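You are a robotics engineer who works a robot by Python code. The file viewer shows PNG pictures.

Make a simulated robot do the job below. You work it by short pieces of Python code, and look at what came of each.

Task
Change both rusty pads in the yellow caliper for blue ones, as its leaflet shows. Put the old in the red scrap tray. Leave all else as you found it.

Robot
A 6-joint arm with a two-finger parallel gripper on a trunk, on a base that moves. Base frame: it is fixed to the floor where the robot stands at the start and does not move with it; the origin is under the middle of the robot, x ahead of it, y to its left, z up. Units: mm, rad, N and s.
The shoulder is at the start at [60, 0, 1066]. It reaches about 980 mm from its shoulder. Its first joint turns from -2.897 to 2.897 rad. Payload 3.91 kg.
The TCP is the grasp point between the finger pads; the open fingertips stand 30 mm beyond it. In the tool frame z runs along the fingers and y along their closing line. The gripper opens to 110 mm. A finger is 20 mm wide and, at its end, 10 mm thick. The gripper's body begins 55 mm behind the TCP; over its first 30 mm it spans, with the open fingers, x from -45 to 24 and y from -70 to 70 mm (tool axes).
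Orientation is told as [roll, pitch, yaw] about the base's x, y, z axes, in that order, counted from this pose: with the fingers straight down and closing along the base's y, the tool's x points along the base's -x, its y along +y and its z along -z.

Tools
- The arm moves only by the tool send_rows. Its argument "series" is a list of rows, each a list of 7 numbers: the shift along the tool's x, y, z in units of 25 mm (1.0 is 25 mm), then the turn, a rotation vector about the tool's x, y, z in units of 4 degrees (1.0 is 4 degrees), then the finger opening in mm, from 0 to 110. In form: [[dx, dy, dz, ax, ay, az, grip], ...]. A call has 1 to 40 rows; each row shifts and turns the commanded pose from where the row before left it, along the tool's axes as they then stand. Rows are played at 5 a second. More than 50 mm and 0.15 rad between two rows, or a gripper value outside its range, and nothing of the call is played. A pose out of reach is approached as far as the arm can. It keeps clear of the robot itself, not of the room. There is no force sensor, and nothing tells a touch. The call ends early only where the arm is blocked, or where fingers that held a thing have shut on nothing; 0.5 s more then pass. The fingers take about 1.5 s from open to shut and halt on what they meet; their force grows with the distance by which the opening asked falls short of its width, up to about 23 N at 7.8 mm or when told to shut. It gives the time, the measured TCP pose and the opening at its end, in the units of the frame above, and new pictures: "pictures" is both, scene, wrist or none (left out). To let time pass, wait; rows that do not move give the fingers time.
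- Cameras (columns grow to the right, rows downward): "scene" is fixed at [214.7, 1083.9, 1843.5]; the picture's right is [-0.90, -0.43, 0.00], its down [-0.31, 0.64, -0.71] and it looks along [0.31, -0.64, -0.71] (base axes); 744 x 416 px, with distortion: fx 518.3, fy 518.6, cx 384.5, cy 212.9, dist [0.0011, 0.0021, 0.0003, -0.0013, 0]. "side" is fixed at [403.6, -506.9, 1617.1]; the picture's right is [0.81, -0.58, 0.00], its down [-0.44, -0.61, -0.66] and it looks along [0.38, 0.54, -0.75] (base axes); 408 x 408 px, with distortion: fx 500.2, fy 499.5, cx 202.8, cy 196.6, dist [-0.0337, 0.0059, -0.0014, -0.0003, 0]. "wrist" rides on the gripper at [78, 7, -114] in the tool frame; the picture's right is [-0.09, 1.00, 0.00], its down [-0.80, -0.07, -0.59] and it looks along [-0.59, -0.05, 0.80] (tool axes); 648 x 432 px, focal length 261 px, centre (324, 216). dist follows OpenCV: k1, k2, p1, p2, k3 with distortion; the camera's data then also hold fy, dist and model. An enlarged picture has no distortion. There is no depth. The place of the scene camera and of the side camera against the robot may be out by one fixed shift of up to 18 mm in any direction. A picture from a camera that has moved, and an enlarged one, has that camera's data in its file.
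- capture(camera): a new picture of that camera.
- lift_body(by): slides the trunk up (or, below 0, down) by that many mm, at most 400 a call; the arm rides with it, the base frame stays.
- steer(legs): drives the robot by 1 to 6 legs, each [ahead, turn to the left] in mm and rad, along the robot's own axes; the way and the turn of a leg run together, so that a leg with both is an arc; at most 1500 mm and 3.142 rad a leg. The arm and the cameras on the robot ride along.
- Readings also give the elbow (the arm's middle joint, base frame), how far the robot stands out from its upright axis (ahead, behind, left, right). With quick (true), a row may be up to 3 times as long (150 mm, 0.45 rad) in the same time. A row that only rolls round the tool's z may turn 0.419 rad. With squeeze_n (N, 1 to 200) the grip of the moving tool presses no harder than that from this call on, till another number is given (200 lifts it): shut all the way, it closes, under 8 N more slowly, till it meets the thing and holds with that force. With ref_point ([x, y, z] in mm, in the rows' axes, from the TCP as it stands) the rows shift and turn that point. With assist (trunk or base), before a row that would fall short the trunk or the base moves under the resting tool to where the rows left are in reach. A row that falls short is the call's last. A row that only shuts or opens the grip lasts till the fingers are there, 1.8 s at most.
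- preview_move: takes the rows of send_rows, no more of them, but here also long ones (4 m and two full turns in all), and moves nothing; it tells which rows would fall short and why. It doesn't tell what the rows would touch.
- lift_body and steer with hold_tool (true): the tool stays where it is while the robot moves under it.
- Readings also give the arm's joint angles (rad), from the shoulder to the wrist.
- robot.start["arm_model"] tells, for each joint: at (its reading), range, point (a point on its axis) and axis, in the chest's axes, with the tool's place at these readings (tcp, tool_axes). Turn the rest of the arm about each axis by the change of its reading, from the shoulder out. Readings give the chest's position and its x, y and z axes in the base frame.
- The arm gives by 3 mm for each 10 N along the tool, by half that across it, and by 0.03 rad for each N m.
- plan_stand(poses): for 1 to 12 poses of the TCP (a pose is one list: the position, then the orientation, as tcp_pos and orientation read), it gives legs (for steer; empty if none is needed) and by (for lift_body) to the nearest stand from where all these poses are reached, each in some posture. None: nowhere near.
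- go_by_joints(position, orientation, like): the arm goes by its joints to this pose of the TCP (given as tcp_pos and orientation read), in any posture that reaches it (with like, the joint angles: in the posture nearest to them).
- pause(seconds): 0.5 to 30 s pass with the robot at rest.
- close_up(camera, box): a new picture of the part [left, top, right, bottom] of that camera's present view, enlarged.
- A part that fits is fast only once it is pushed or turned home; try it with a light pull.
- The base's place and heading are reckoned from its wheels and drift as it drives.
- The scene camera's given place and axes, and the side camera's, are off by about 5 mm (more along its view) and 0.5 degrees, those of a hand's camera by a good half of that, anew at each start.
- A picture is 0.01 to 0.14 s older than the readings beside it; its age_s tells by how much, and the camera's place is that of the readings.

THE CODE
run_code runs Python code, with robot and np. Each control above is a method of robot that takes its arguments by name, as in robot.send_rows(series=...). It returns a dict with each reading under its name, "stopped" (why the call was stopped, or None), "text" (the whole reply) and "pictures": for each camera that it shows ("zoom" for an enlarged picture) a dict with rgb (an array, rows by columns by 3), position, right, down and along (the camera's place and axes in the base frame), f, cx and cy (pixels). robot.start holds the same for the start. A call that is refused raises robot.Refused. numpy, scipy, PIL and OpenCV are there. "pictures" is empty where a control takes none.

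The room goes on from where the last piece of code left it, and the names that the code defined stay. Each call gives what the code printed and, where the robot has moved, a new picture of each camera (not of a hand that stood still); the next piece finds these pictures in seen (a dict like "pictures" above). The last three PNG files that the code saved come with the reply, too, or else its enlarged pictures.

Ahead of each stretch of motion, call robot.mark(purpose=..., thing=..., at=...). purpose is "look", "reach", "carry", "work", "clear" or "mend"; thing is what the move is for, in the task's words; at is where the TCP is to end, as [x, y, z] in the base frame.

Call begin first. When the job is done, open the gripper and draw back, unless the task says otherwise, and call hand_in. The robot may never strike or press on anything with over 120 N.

Request:
begin()

```text
The code runs in /workdir/runs/start0.
time: 0.0
tcp_pos: [466.3, -79.6, 1163.3]
orientation: [0.001, 0.0, -0.001]
width: 110.0
joint angles: [0.192, 0.04, 0.0, 1.892, 0.0, 1.21, -0.192]
elbow: [111.3, -11.5, 1463.2]
trunk travel left (down, up): [-491.0, 119.0]
robot x, y, heading: [-0.5, 0.0, -0.002]
stands out: [511.0, 260.0, 263.0, 263.0]
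chest position: [0.3, 0.6, 1065.6]
chest axes: [[1.0, 0.0, -0.0001], [0.0, 1.0, 0.0], [0.0001, 0.0, 1.0]]
at 0 s; pictures: scene, wrist, side
```

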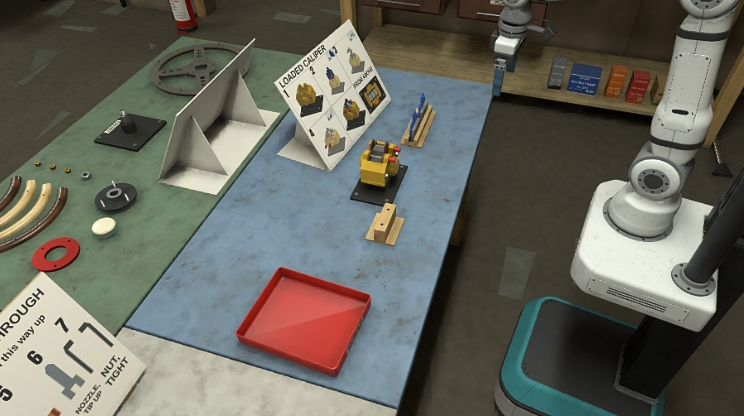

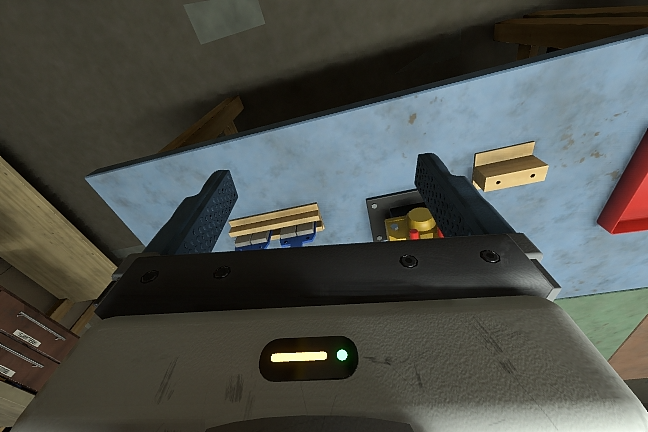

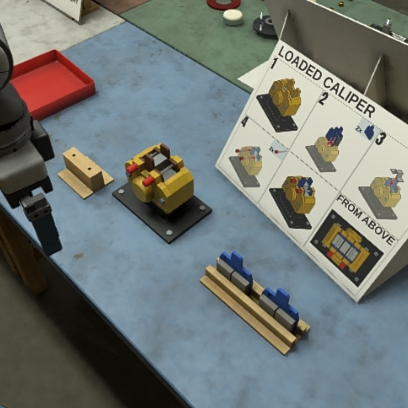

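```python
from PIL import Image
import json
print({k:(v if k not in('pictures','text') else '...') for k,v in robot.start.items()})
def zoom(cam,box,name=None):
    r=robot.close_up(camera=cam,box=box)
    p=r['pictures']['zoom']
    if name: Image.fromarray(p['rgb']).save(name)
    return p
z1=zoom('side',[215,40,408,300],'a.png')
z2=zoom('side',[105,130,220,245],'b.png')
z3=zoom('scene',[340,125,420,205],'c.png')
print({k:(v if k!='rgb' else v.shape) for k,v in z1.items()})
```

```text
{'stopped': None, 'text': '...', 'time': 0.0, 'tcp_pos': [466.3, -79.6, 1163.3], 'orientation': [0.001, 0.0, -0.001], 'width': 110.0, 'joint angles': [0.192, 0.04, 0.0, 1.892, 0.0, 1.21, -0.192], 'elbow': [111.3, -11.5, 1463.2], 'trunk travel left (down, up)': [-491.0, 119.0], 'robot x, y, heading': [-0.5, 0.0, -0.002], 'stands out': [511.0, 260.0, 263.0, 263.0], 'chest position': [0.3, 0.6, 1065.6], 'chest axes': [[1.0, 0.0, -0.0001], [0.0, 1.0, 0.0], [0.0001, 0.0, 1.0]], 'pictures': '...', 'arm_model': {'at': [0.19181, 0.03927, 0.0, 1.89229, 0.0, 1.21004, -0.19181], 'range': [[-2.86234, 2.86234], [-1.46608, 2.05949], [0.0, 0.0], [0.03491, 2.56563], [-2.86234, 2.86234], [-2.00713, 2.00713], [-3.00197, 3.00197]], 'point': [[59.9, 0.0, -159.8], [59.9, 0.0, 0.2], [64.5, -0.9, 120.1], [112.4, -10.2, 398.4], [234.2, -33.9, 391.9], [465.3, -78.8, 303.1], [465.3, -78.8, 233.1]], 'axis': [[0.0001, 0.0, -1.0], [0.1907, 0.9817, 0.0], [0.0, 0.0, 0.0], [0.1907, 0.9817, 0.0], [0.9185, -0.1784, -0.3529], [0.1907, 0.9817, 0.0], [0.0, 0.0, -1.0]], 'slides': [False, False, False, False, False, False, False], 'tcp': [465.3, -78.8, 98.1], 'tool_axes': [[-1.0, 0.0, 0.0], [0.0, 1.0, 0.0], [0.0, 0.0, -1.0]]}}
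{'position': array([ 403.6, -506.9, 1617.1]), 'right': array([ 0.8128, -0.5826,  0.    ]), 'down': array([-0.4382, -0.6114, -0.6589]), 'along': array([ 0.3839,  0.5356, -0.7522]), 'f': 777.5, 'cx': 70.7, 'cy': 245.4, 'age_s': 0.067, 'rgb': (408, 408, 3)}
at 0 s; pictures: a.png, b.png, c.png
```

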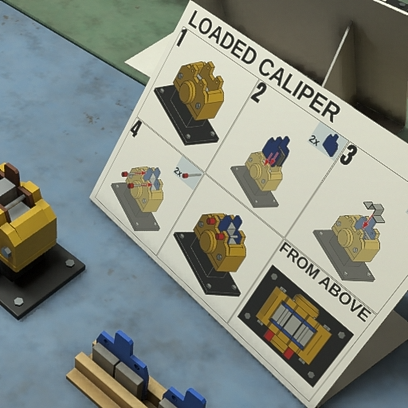

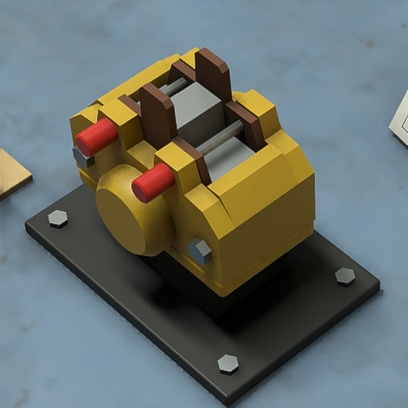

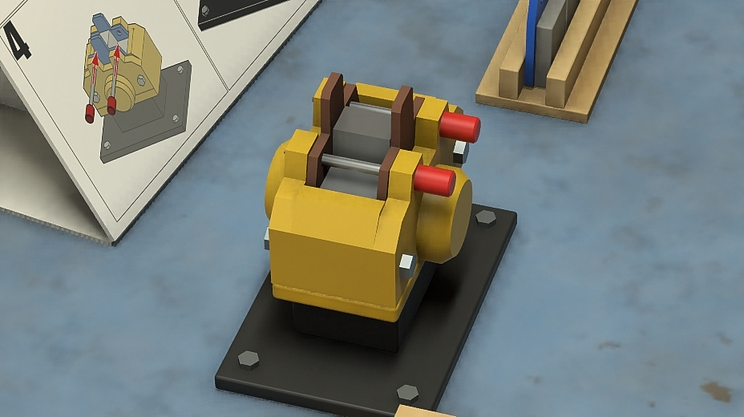

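```python
def sheet(items,name,cols=3,scale=1):
    ims=[]
    for cam,box in items:
        p=zoom(cam,box); im=Image.fromarray(p['rgb'])
        if scale!=1: im=im.resize((int(im.width*scale),int(im.height*scale)),Image.LANCZOS)
        ims.append(im)
    w=max(i.width for i in ims);h=max(i.height for i in ims)
    rows=(len(ims)+cols-1)//cols
    S=Image.new('RGB',(w*cols,h*rows))
    for k,i in enumerate(ims): S.paste(i,((k%cols)*w,(k//cols)*h))
    S.save(name)
sheet([('side',[246,68,314,136]),('side',[296,110,364,178]),('side',[345,160,408,223]),('side',[220,128,288,196]),('side',[262,168,330,236]),('side',[305,208,385,288])],'a.png',3,1.3)
sheet([('scene',[280,70,340,125]),('scene',[315,40,375,100]),('scene',[310,100,370,160]),('scene',[340,70,400,130])],'b.png',2,1)
sheet([('side',[195,240,263,308]),('side',[245,275,320,350]),('side',[52,135,120,203])],'c.png',3,1.3)
```

```text
at 0 s; pictures: a.png, b.png, c.png
```

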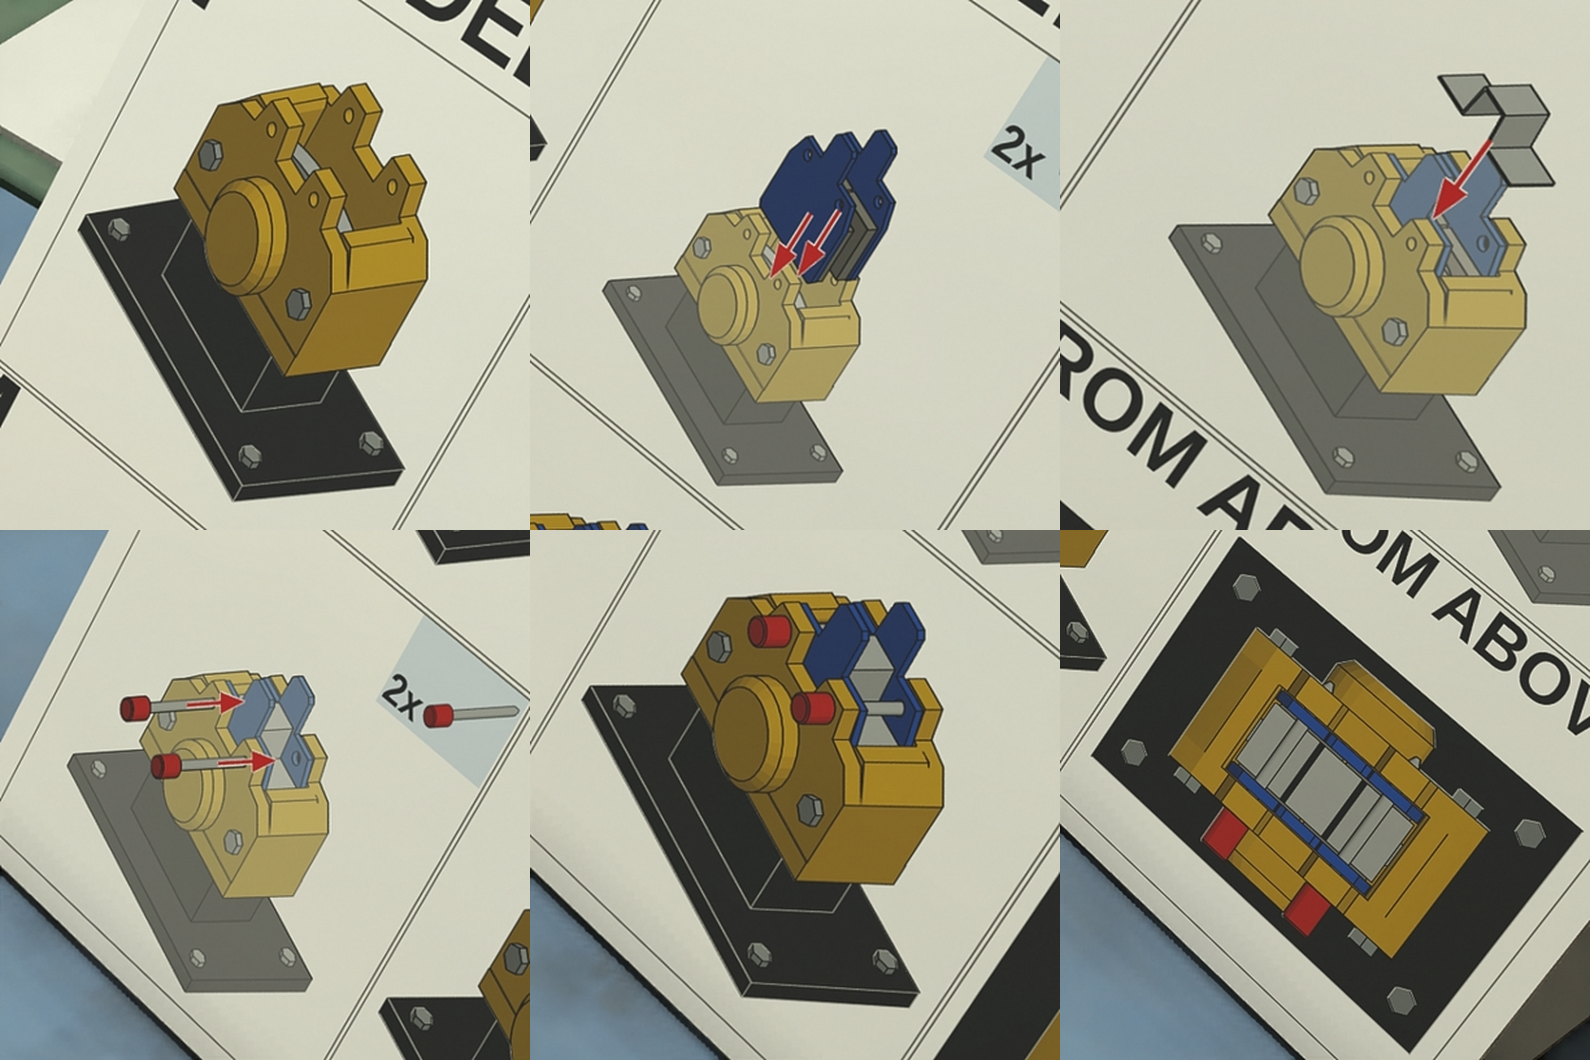

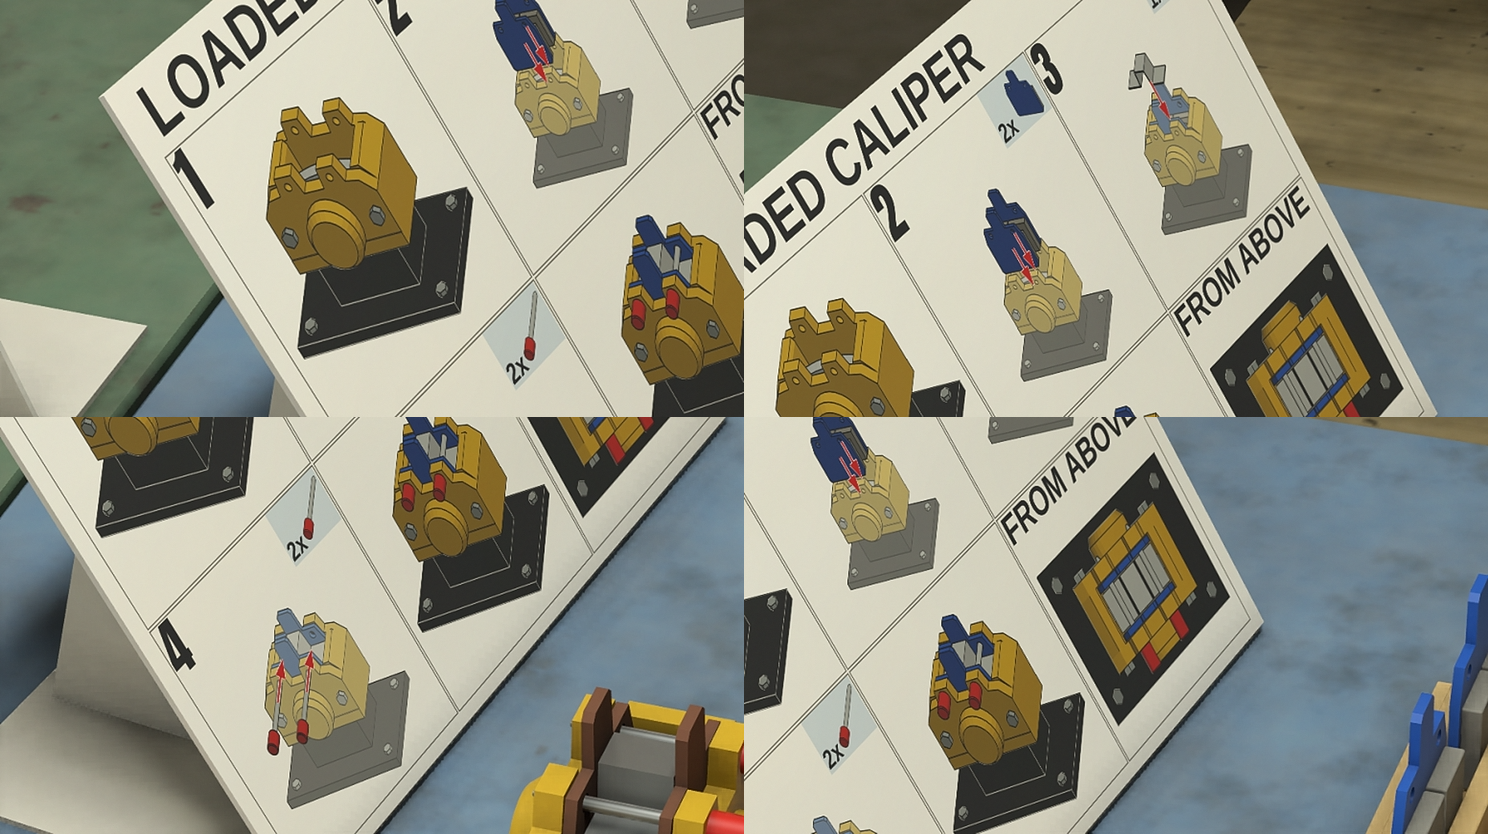

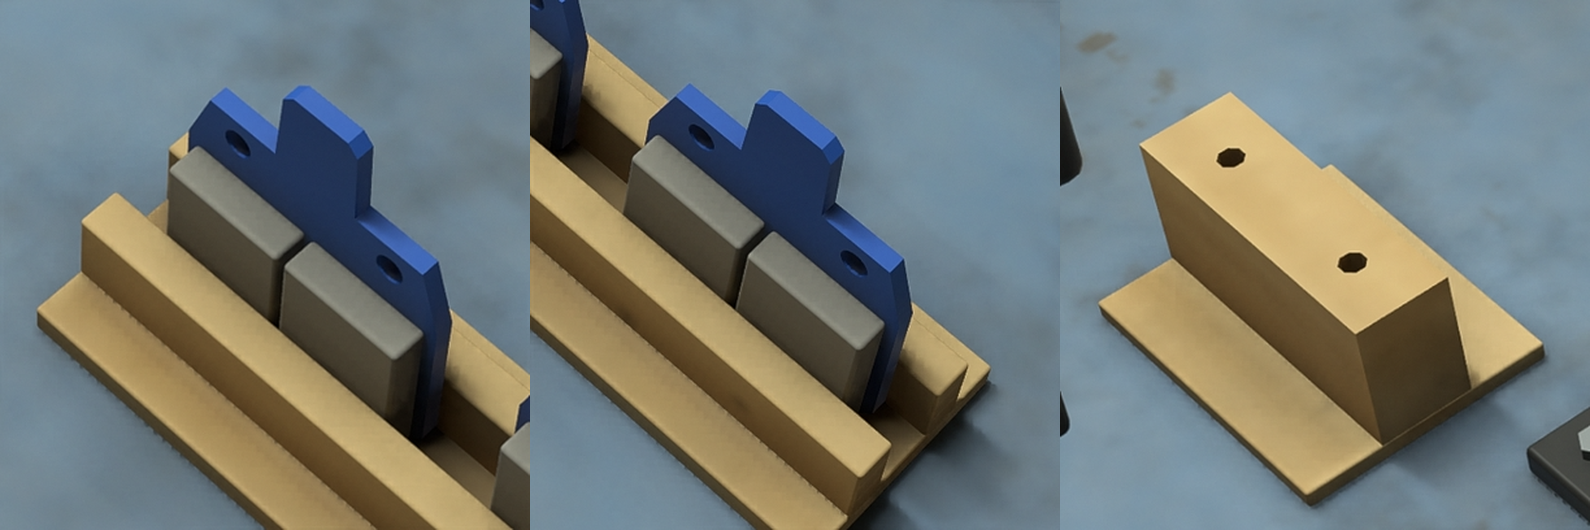

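```python
import cv2
from PIL import ImageDraw
from scipy.spatial.transform import Rotation as Rot
from scipy.optimize import least_squares
np.set_printoptions(precision=2,suppress=True,linewidth=150)
SZ={'side':(408,408),'scene':(744,416),'wrist':(648,432)}
def mosaic(cam,box,mag=6):
    W,H=SZ[cam]; tw,th=W/mag,H/mag
    l,t,r,b=box
    nx=max(1,int(np.ceil((r-l-tw)/(tw*0.85)))+1); ny=max(1,int(np.ceil((b-t-th)/(th*0.85)))+1)
    xs=np.linspace(l,r-tw,nx) if nx>1 else [(l+r-tw)/2]
    ys=np.linspace(t,b-th,ny) if ny>1 else [(t+b-th)/2]
    ps=[]
    for y in ys:
        for x in xs:
            x0=min(max(x,0),W-tw); y0=min(max(y,0),H-th)
            ps.append(zoom(cam,[float(x0),float(y0),float(x0+tw),float(y0+th)]))
    if len(ps)==1:
        o=dict(ps[0]); o['cam']=cam; return o
    f=np.mean([p['f'] for p in ps])
    u0=min(-p['cx']/p['f'] for p in ps); u1=max((W-1-p['cx'])/p['f'] for p in ps)
    v0=min(-p['cy']/p['f'] for p in ps); v1=max((H-1-p['cy'])/p['f'] for p in ps)
    w=int((u1-u0)*f); h=int((v1-v0)*f); cx=-u0*f; cy=-v0*f
    acc=np.zeros((h,w,3),np.float32); ws=np.zeros((h,w),np.float32)
    yy,xx=np.mgrid[0:H,0:W]; wt=(np.minimum(np.minimum(xx+1,W-xx),np.minimum(yy+1,H-yy))).astype(np.float32)
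    for p in ps:
        s=f/p['f']; M=np.array([[s,0,cx-s*p['cx']],[0,s,cy-s*p['cy']]])
        m=cv2.warpAffine(wt,M,(w,h)); acc+=cv2.warpAffine(p['rgb'].astype(np.float32),M,(w,h),flags=cv2.INTER_CUBIC,borderMode=cv2.BORDER_REPLICATE)*m[...,None]; ws+=m
    o=dict(ps[0]); o.update(f=f,cx=cx,cy=cy,rgb=np.clip(acc/np.maximum(ws,1e-6)[...,None],0,255).astype(np.uint8),cam=cam)
    return o
def show(p,name,crop=None,s=2,grid=50,pts=None,lines=None,gamma=1):
    a=p['rgb']
    if gamma!=1: a=(255*(a/255.)**gamma).astype(np.uint8)
    im=Image.fromarray(a)
    if crop is None: crop=(0,0,im.width,im.height)
    crop=[int(c) for c in crop]
    im=im.crop(crop); im=im.resize((int(im.width*s),int(im.height*s)),Image.LANCZOS)
    d=ImageDraw.Draw(im)
    T=lambda u,v:((u-crop[0]+.5)*s-.5,(v-crop[1]+.5)*s-.5)
    if grid:
        for u in range((crop[0]//grid+1)*grid,crop[2],grid):
            x,_=T(u,0); d.line([x,0,x,8],fill=(255,255,0)); d.text((x+2,8),str(u),fill=(255,255,0))
        for v in range((crop[1]//grid+1)*grid,crop[3],grid):
            _,y=T(0,v); d.line([0,y,8,y],fill=(255,255,0)); d.text((10,y-5),str(v),fill=(255,255,0))
    if lines is not None:
        for a_,b_ in lines: d.line([T(*a_),T(*b_)],fill=(0,255,0))
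    if pts is not None:
        for u,v in pts:
            x,y=T(u,v); d.line([x-4,y,x+4,y],fill=(255,0,255)); d.line([x,y-4,x,y+4],fill=(255,0,255))
    if name: im.save(name)
    return im
def ray(p,u,v):
    d=p['along']+p['right']*(u-p['cx'])/p['f']+p['down']*(v-p['cy'])/p['f']; return np.array(p['position'],float),d/np.linalg.norm(d)
def proj(p,X):
    X=np.asarray(X,float)-p['position']; z=X@p['along']
    return np.stack([p['cx']+p['f']*(X@p['right'])/z,p['cy']+p['f']*(X@p['down'])/z],-1)
def tri(obs):
    A=np.zeros((3,3));b=np.zeros(3);rs=[ray(*o) for o in obs]
    for o,d in rs:
        M=np.eye(3)-np.outer(d,d);A+=M;b+=M@o
    X=np.linalg.solve(A,b)
    return X,[float(np.linalg.norm(np.cross(X-o,d))) for o,d in rs]
def onz(p,u,v,z):
    o,d=ray(p,u,v); return o+d*(z-o[2])/d[2]
S0=mosaic('side',[105,135,220,250]); C0=mosaic('scene',[320,135,444,204+4])
print(S0['rgb'].shape,C0['rgb'].shape,S0['f'],C0['f'])
show(S0,'a.png',s=2,grid=0); show(C0,'b.png',s=2,grid=0)
W0=mosaic('wrist',[350,130,560,250],4); show(W0,'c.png',s=2,grid=0); print(W0['rgb'].shape,{k:v for k,v in W0.items() if k!='rgb'})
```

```text
(689, 688, 3) (437, 743, 3) 2992.325 3109.4
(479, 839, 3) {'position': array([ 386.8,  -71.3, 1276.9]), 'right': array([0.09, 1.  , 0.  ]), 'down': array([ 0.8 , -0.07,  0.59]), 'along': array([ 0.59, -0.05, -0.81]), 'f': np.float64(1043.4), 'cx': np.float64(-104.0), 'cy': np.float64(344.0), 'age_s': 0.028, 'cam': 'wrist'}
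at 0 s; pictures: a.png, b.png, c.png
```

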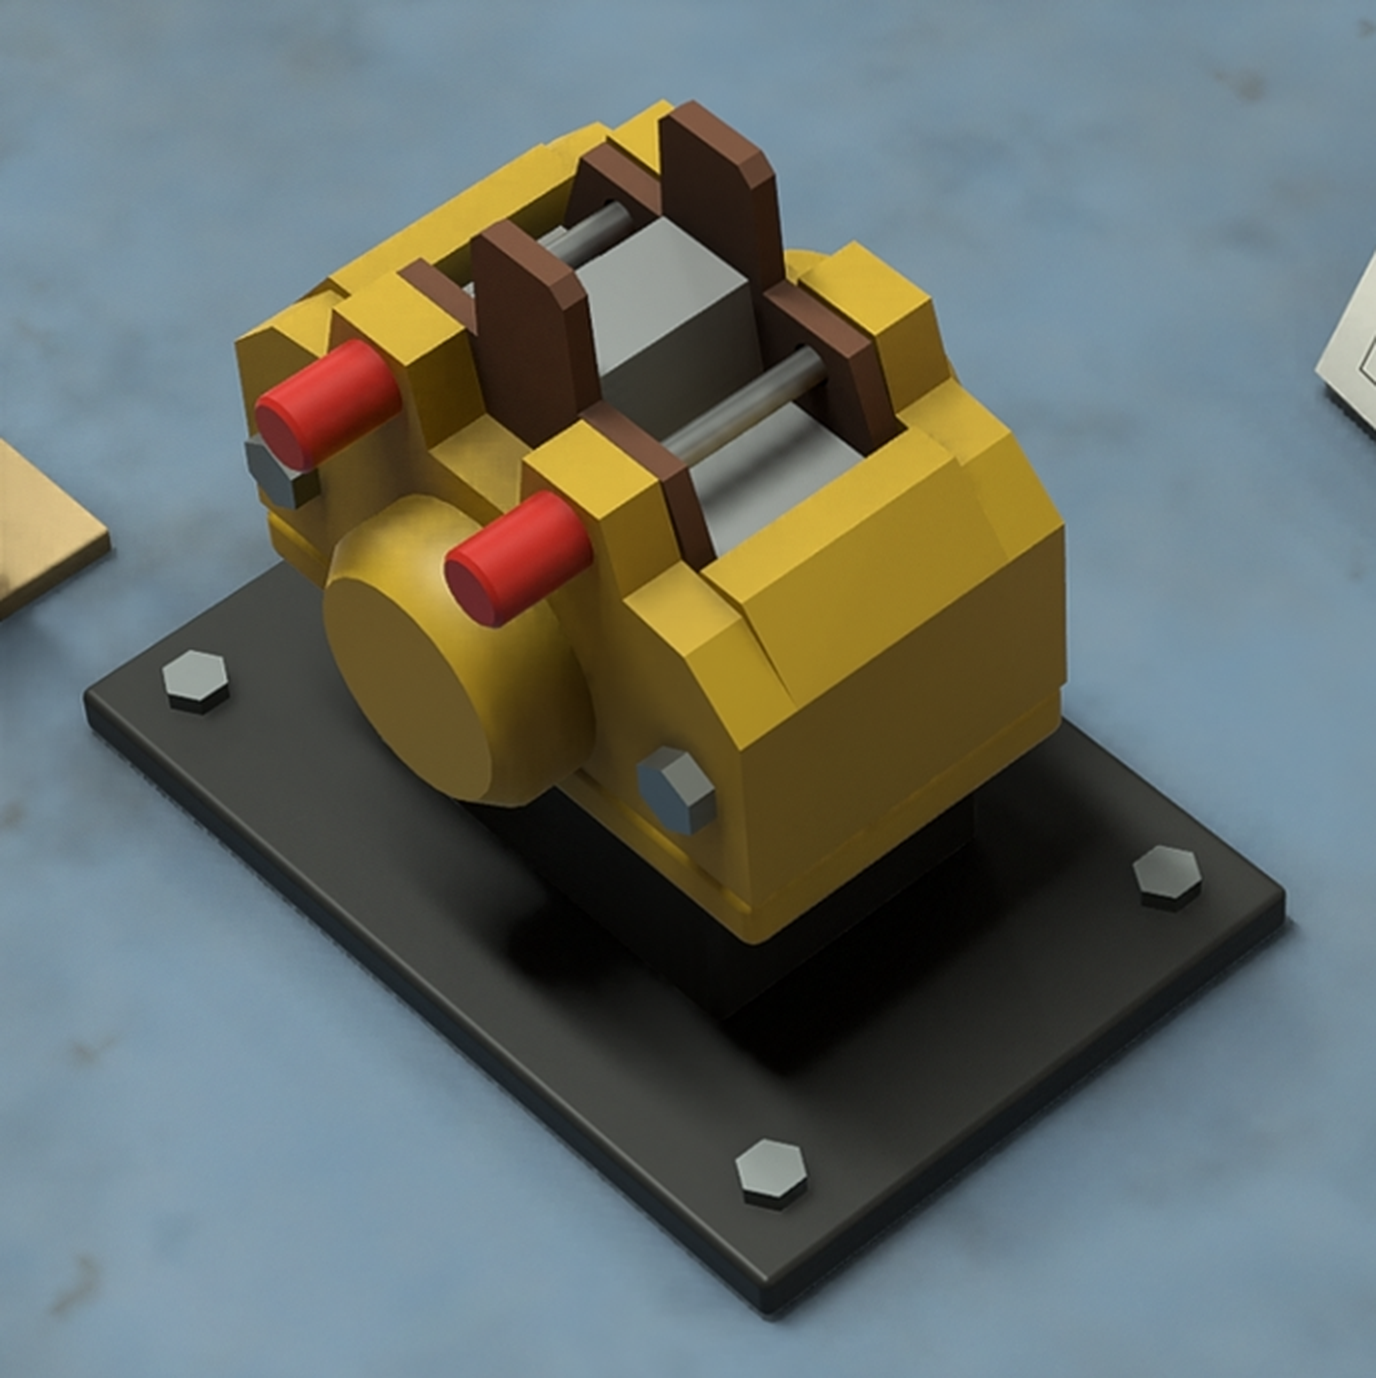

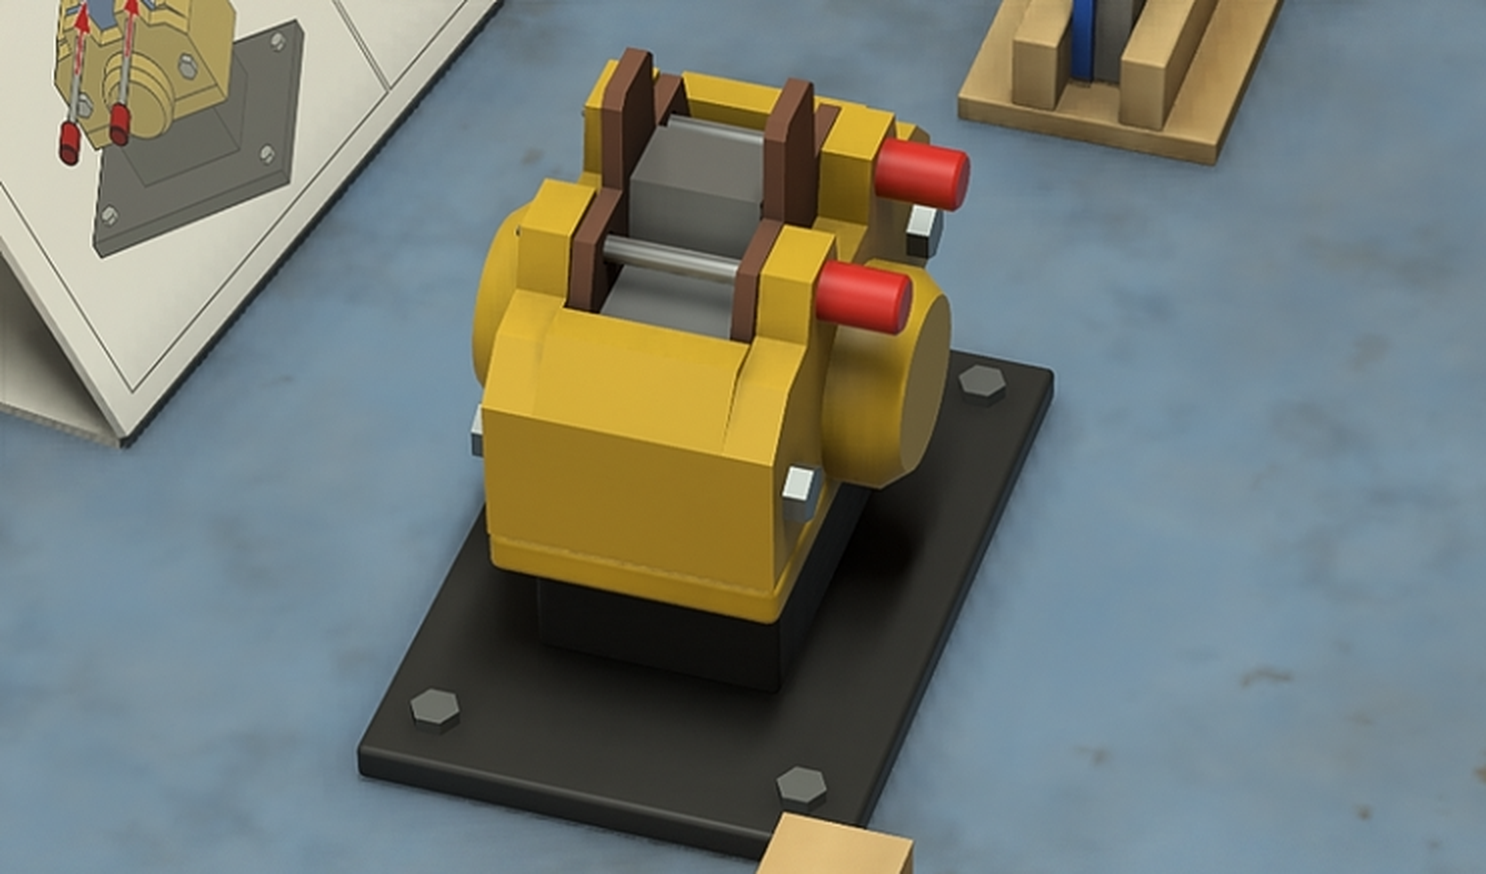

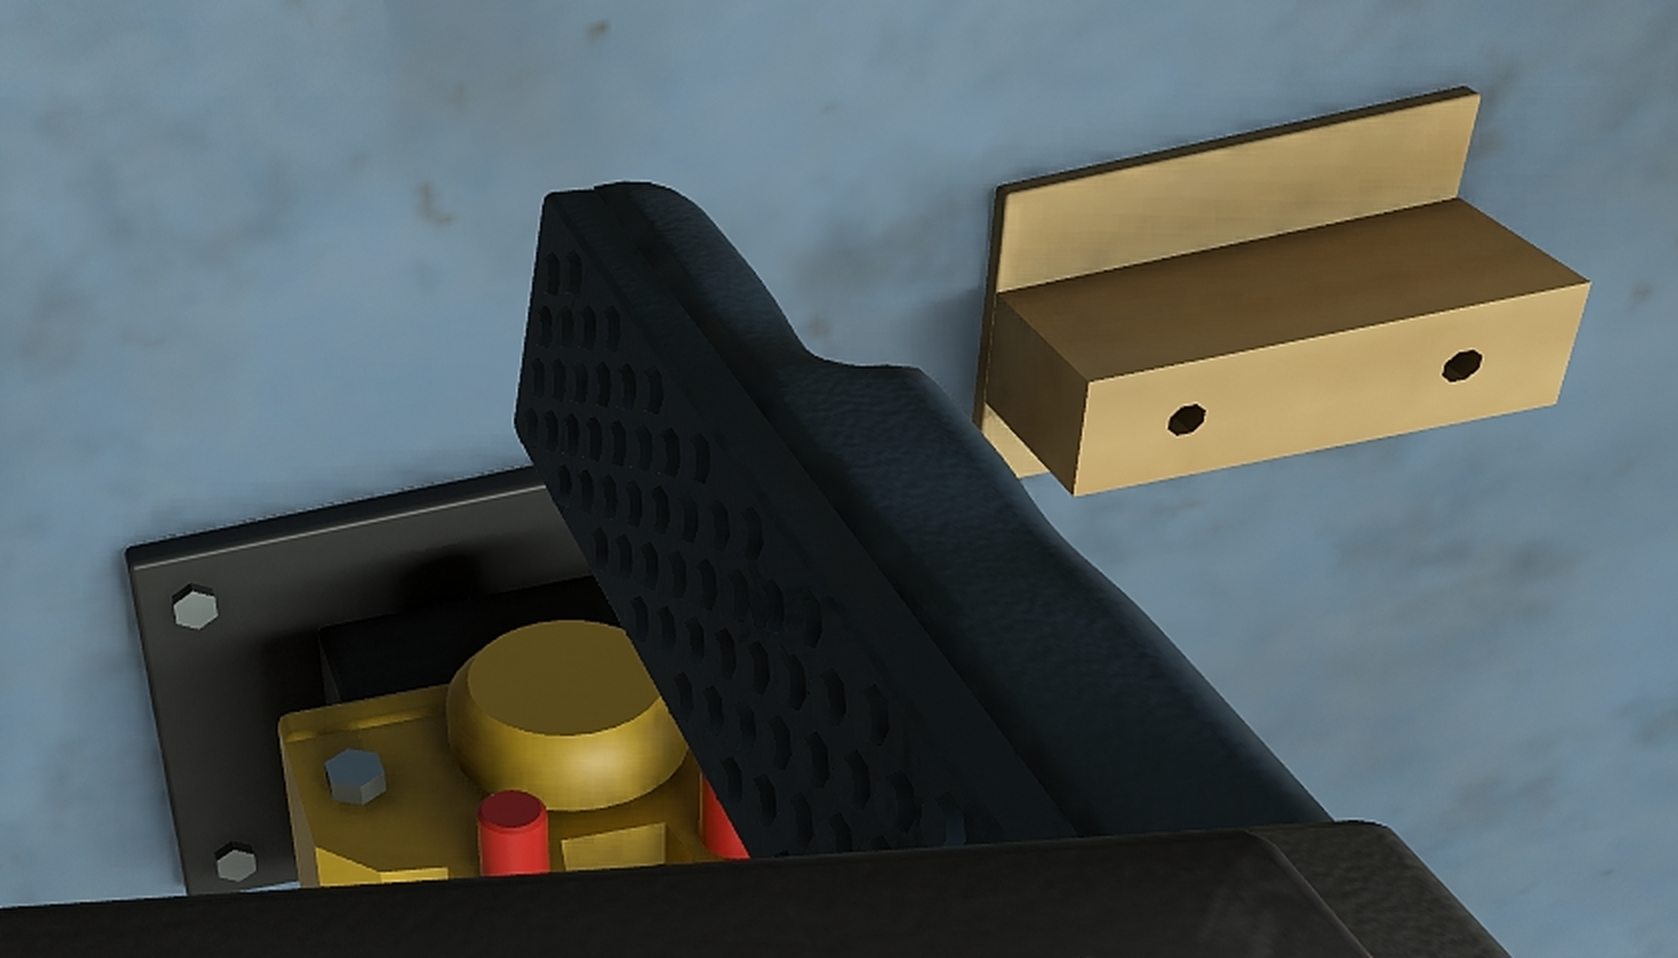

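```python
S1=mosaic('side',[52,135,120,203]); S2=mosaic('side',[195,240,320,360]); C1=mosaic('scene',[325,190,449,259.3]); C2=mosaic('scene',[360,85,484,154.3])
W1=mosaic('wrist',[222,190,330,262],6)
def hcat(ims,name):
    S=Image.new('RGB',(sum(i.width for i in ims),max(i.height for i in ims)));x=0
    for i in ims: S.paste(i,(x,0));x+=i.width
    S.save(name)
def vcat(ims,name):
    S=Image.new('RGB',(max(i.width for i in ims),sum(i.height for i in ims)));x=0
    for i in ims: S.paste(i,(0,x));x+=i.height
    S.save(name)
hcat([show(S1,None,grid=0),show(C1,None,crop=(200,0,550,416),grid=0)],'a.png')
show(S2,'b.png',grid=0)
vcat([show(C2,None,grid=0),show(W1,None,grid=0)],'c.png')
```

```text
at 0 s; pictures: a.png, b.png, c.png
```

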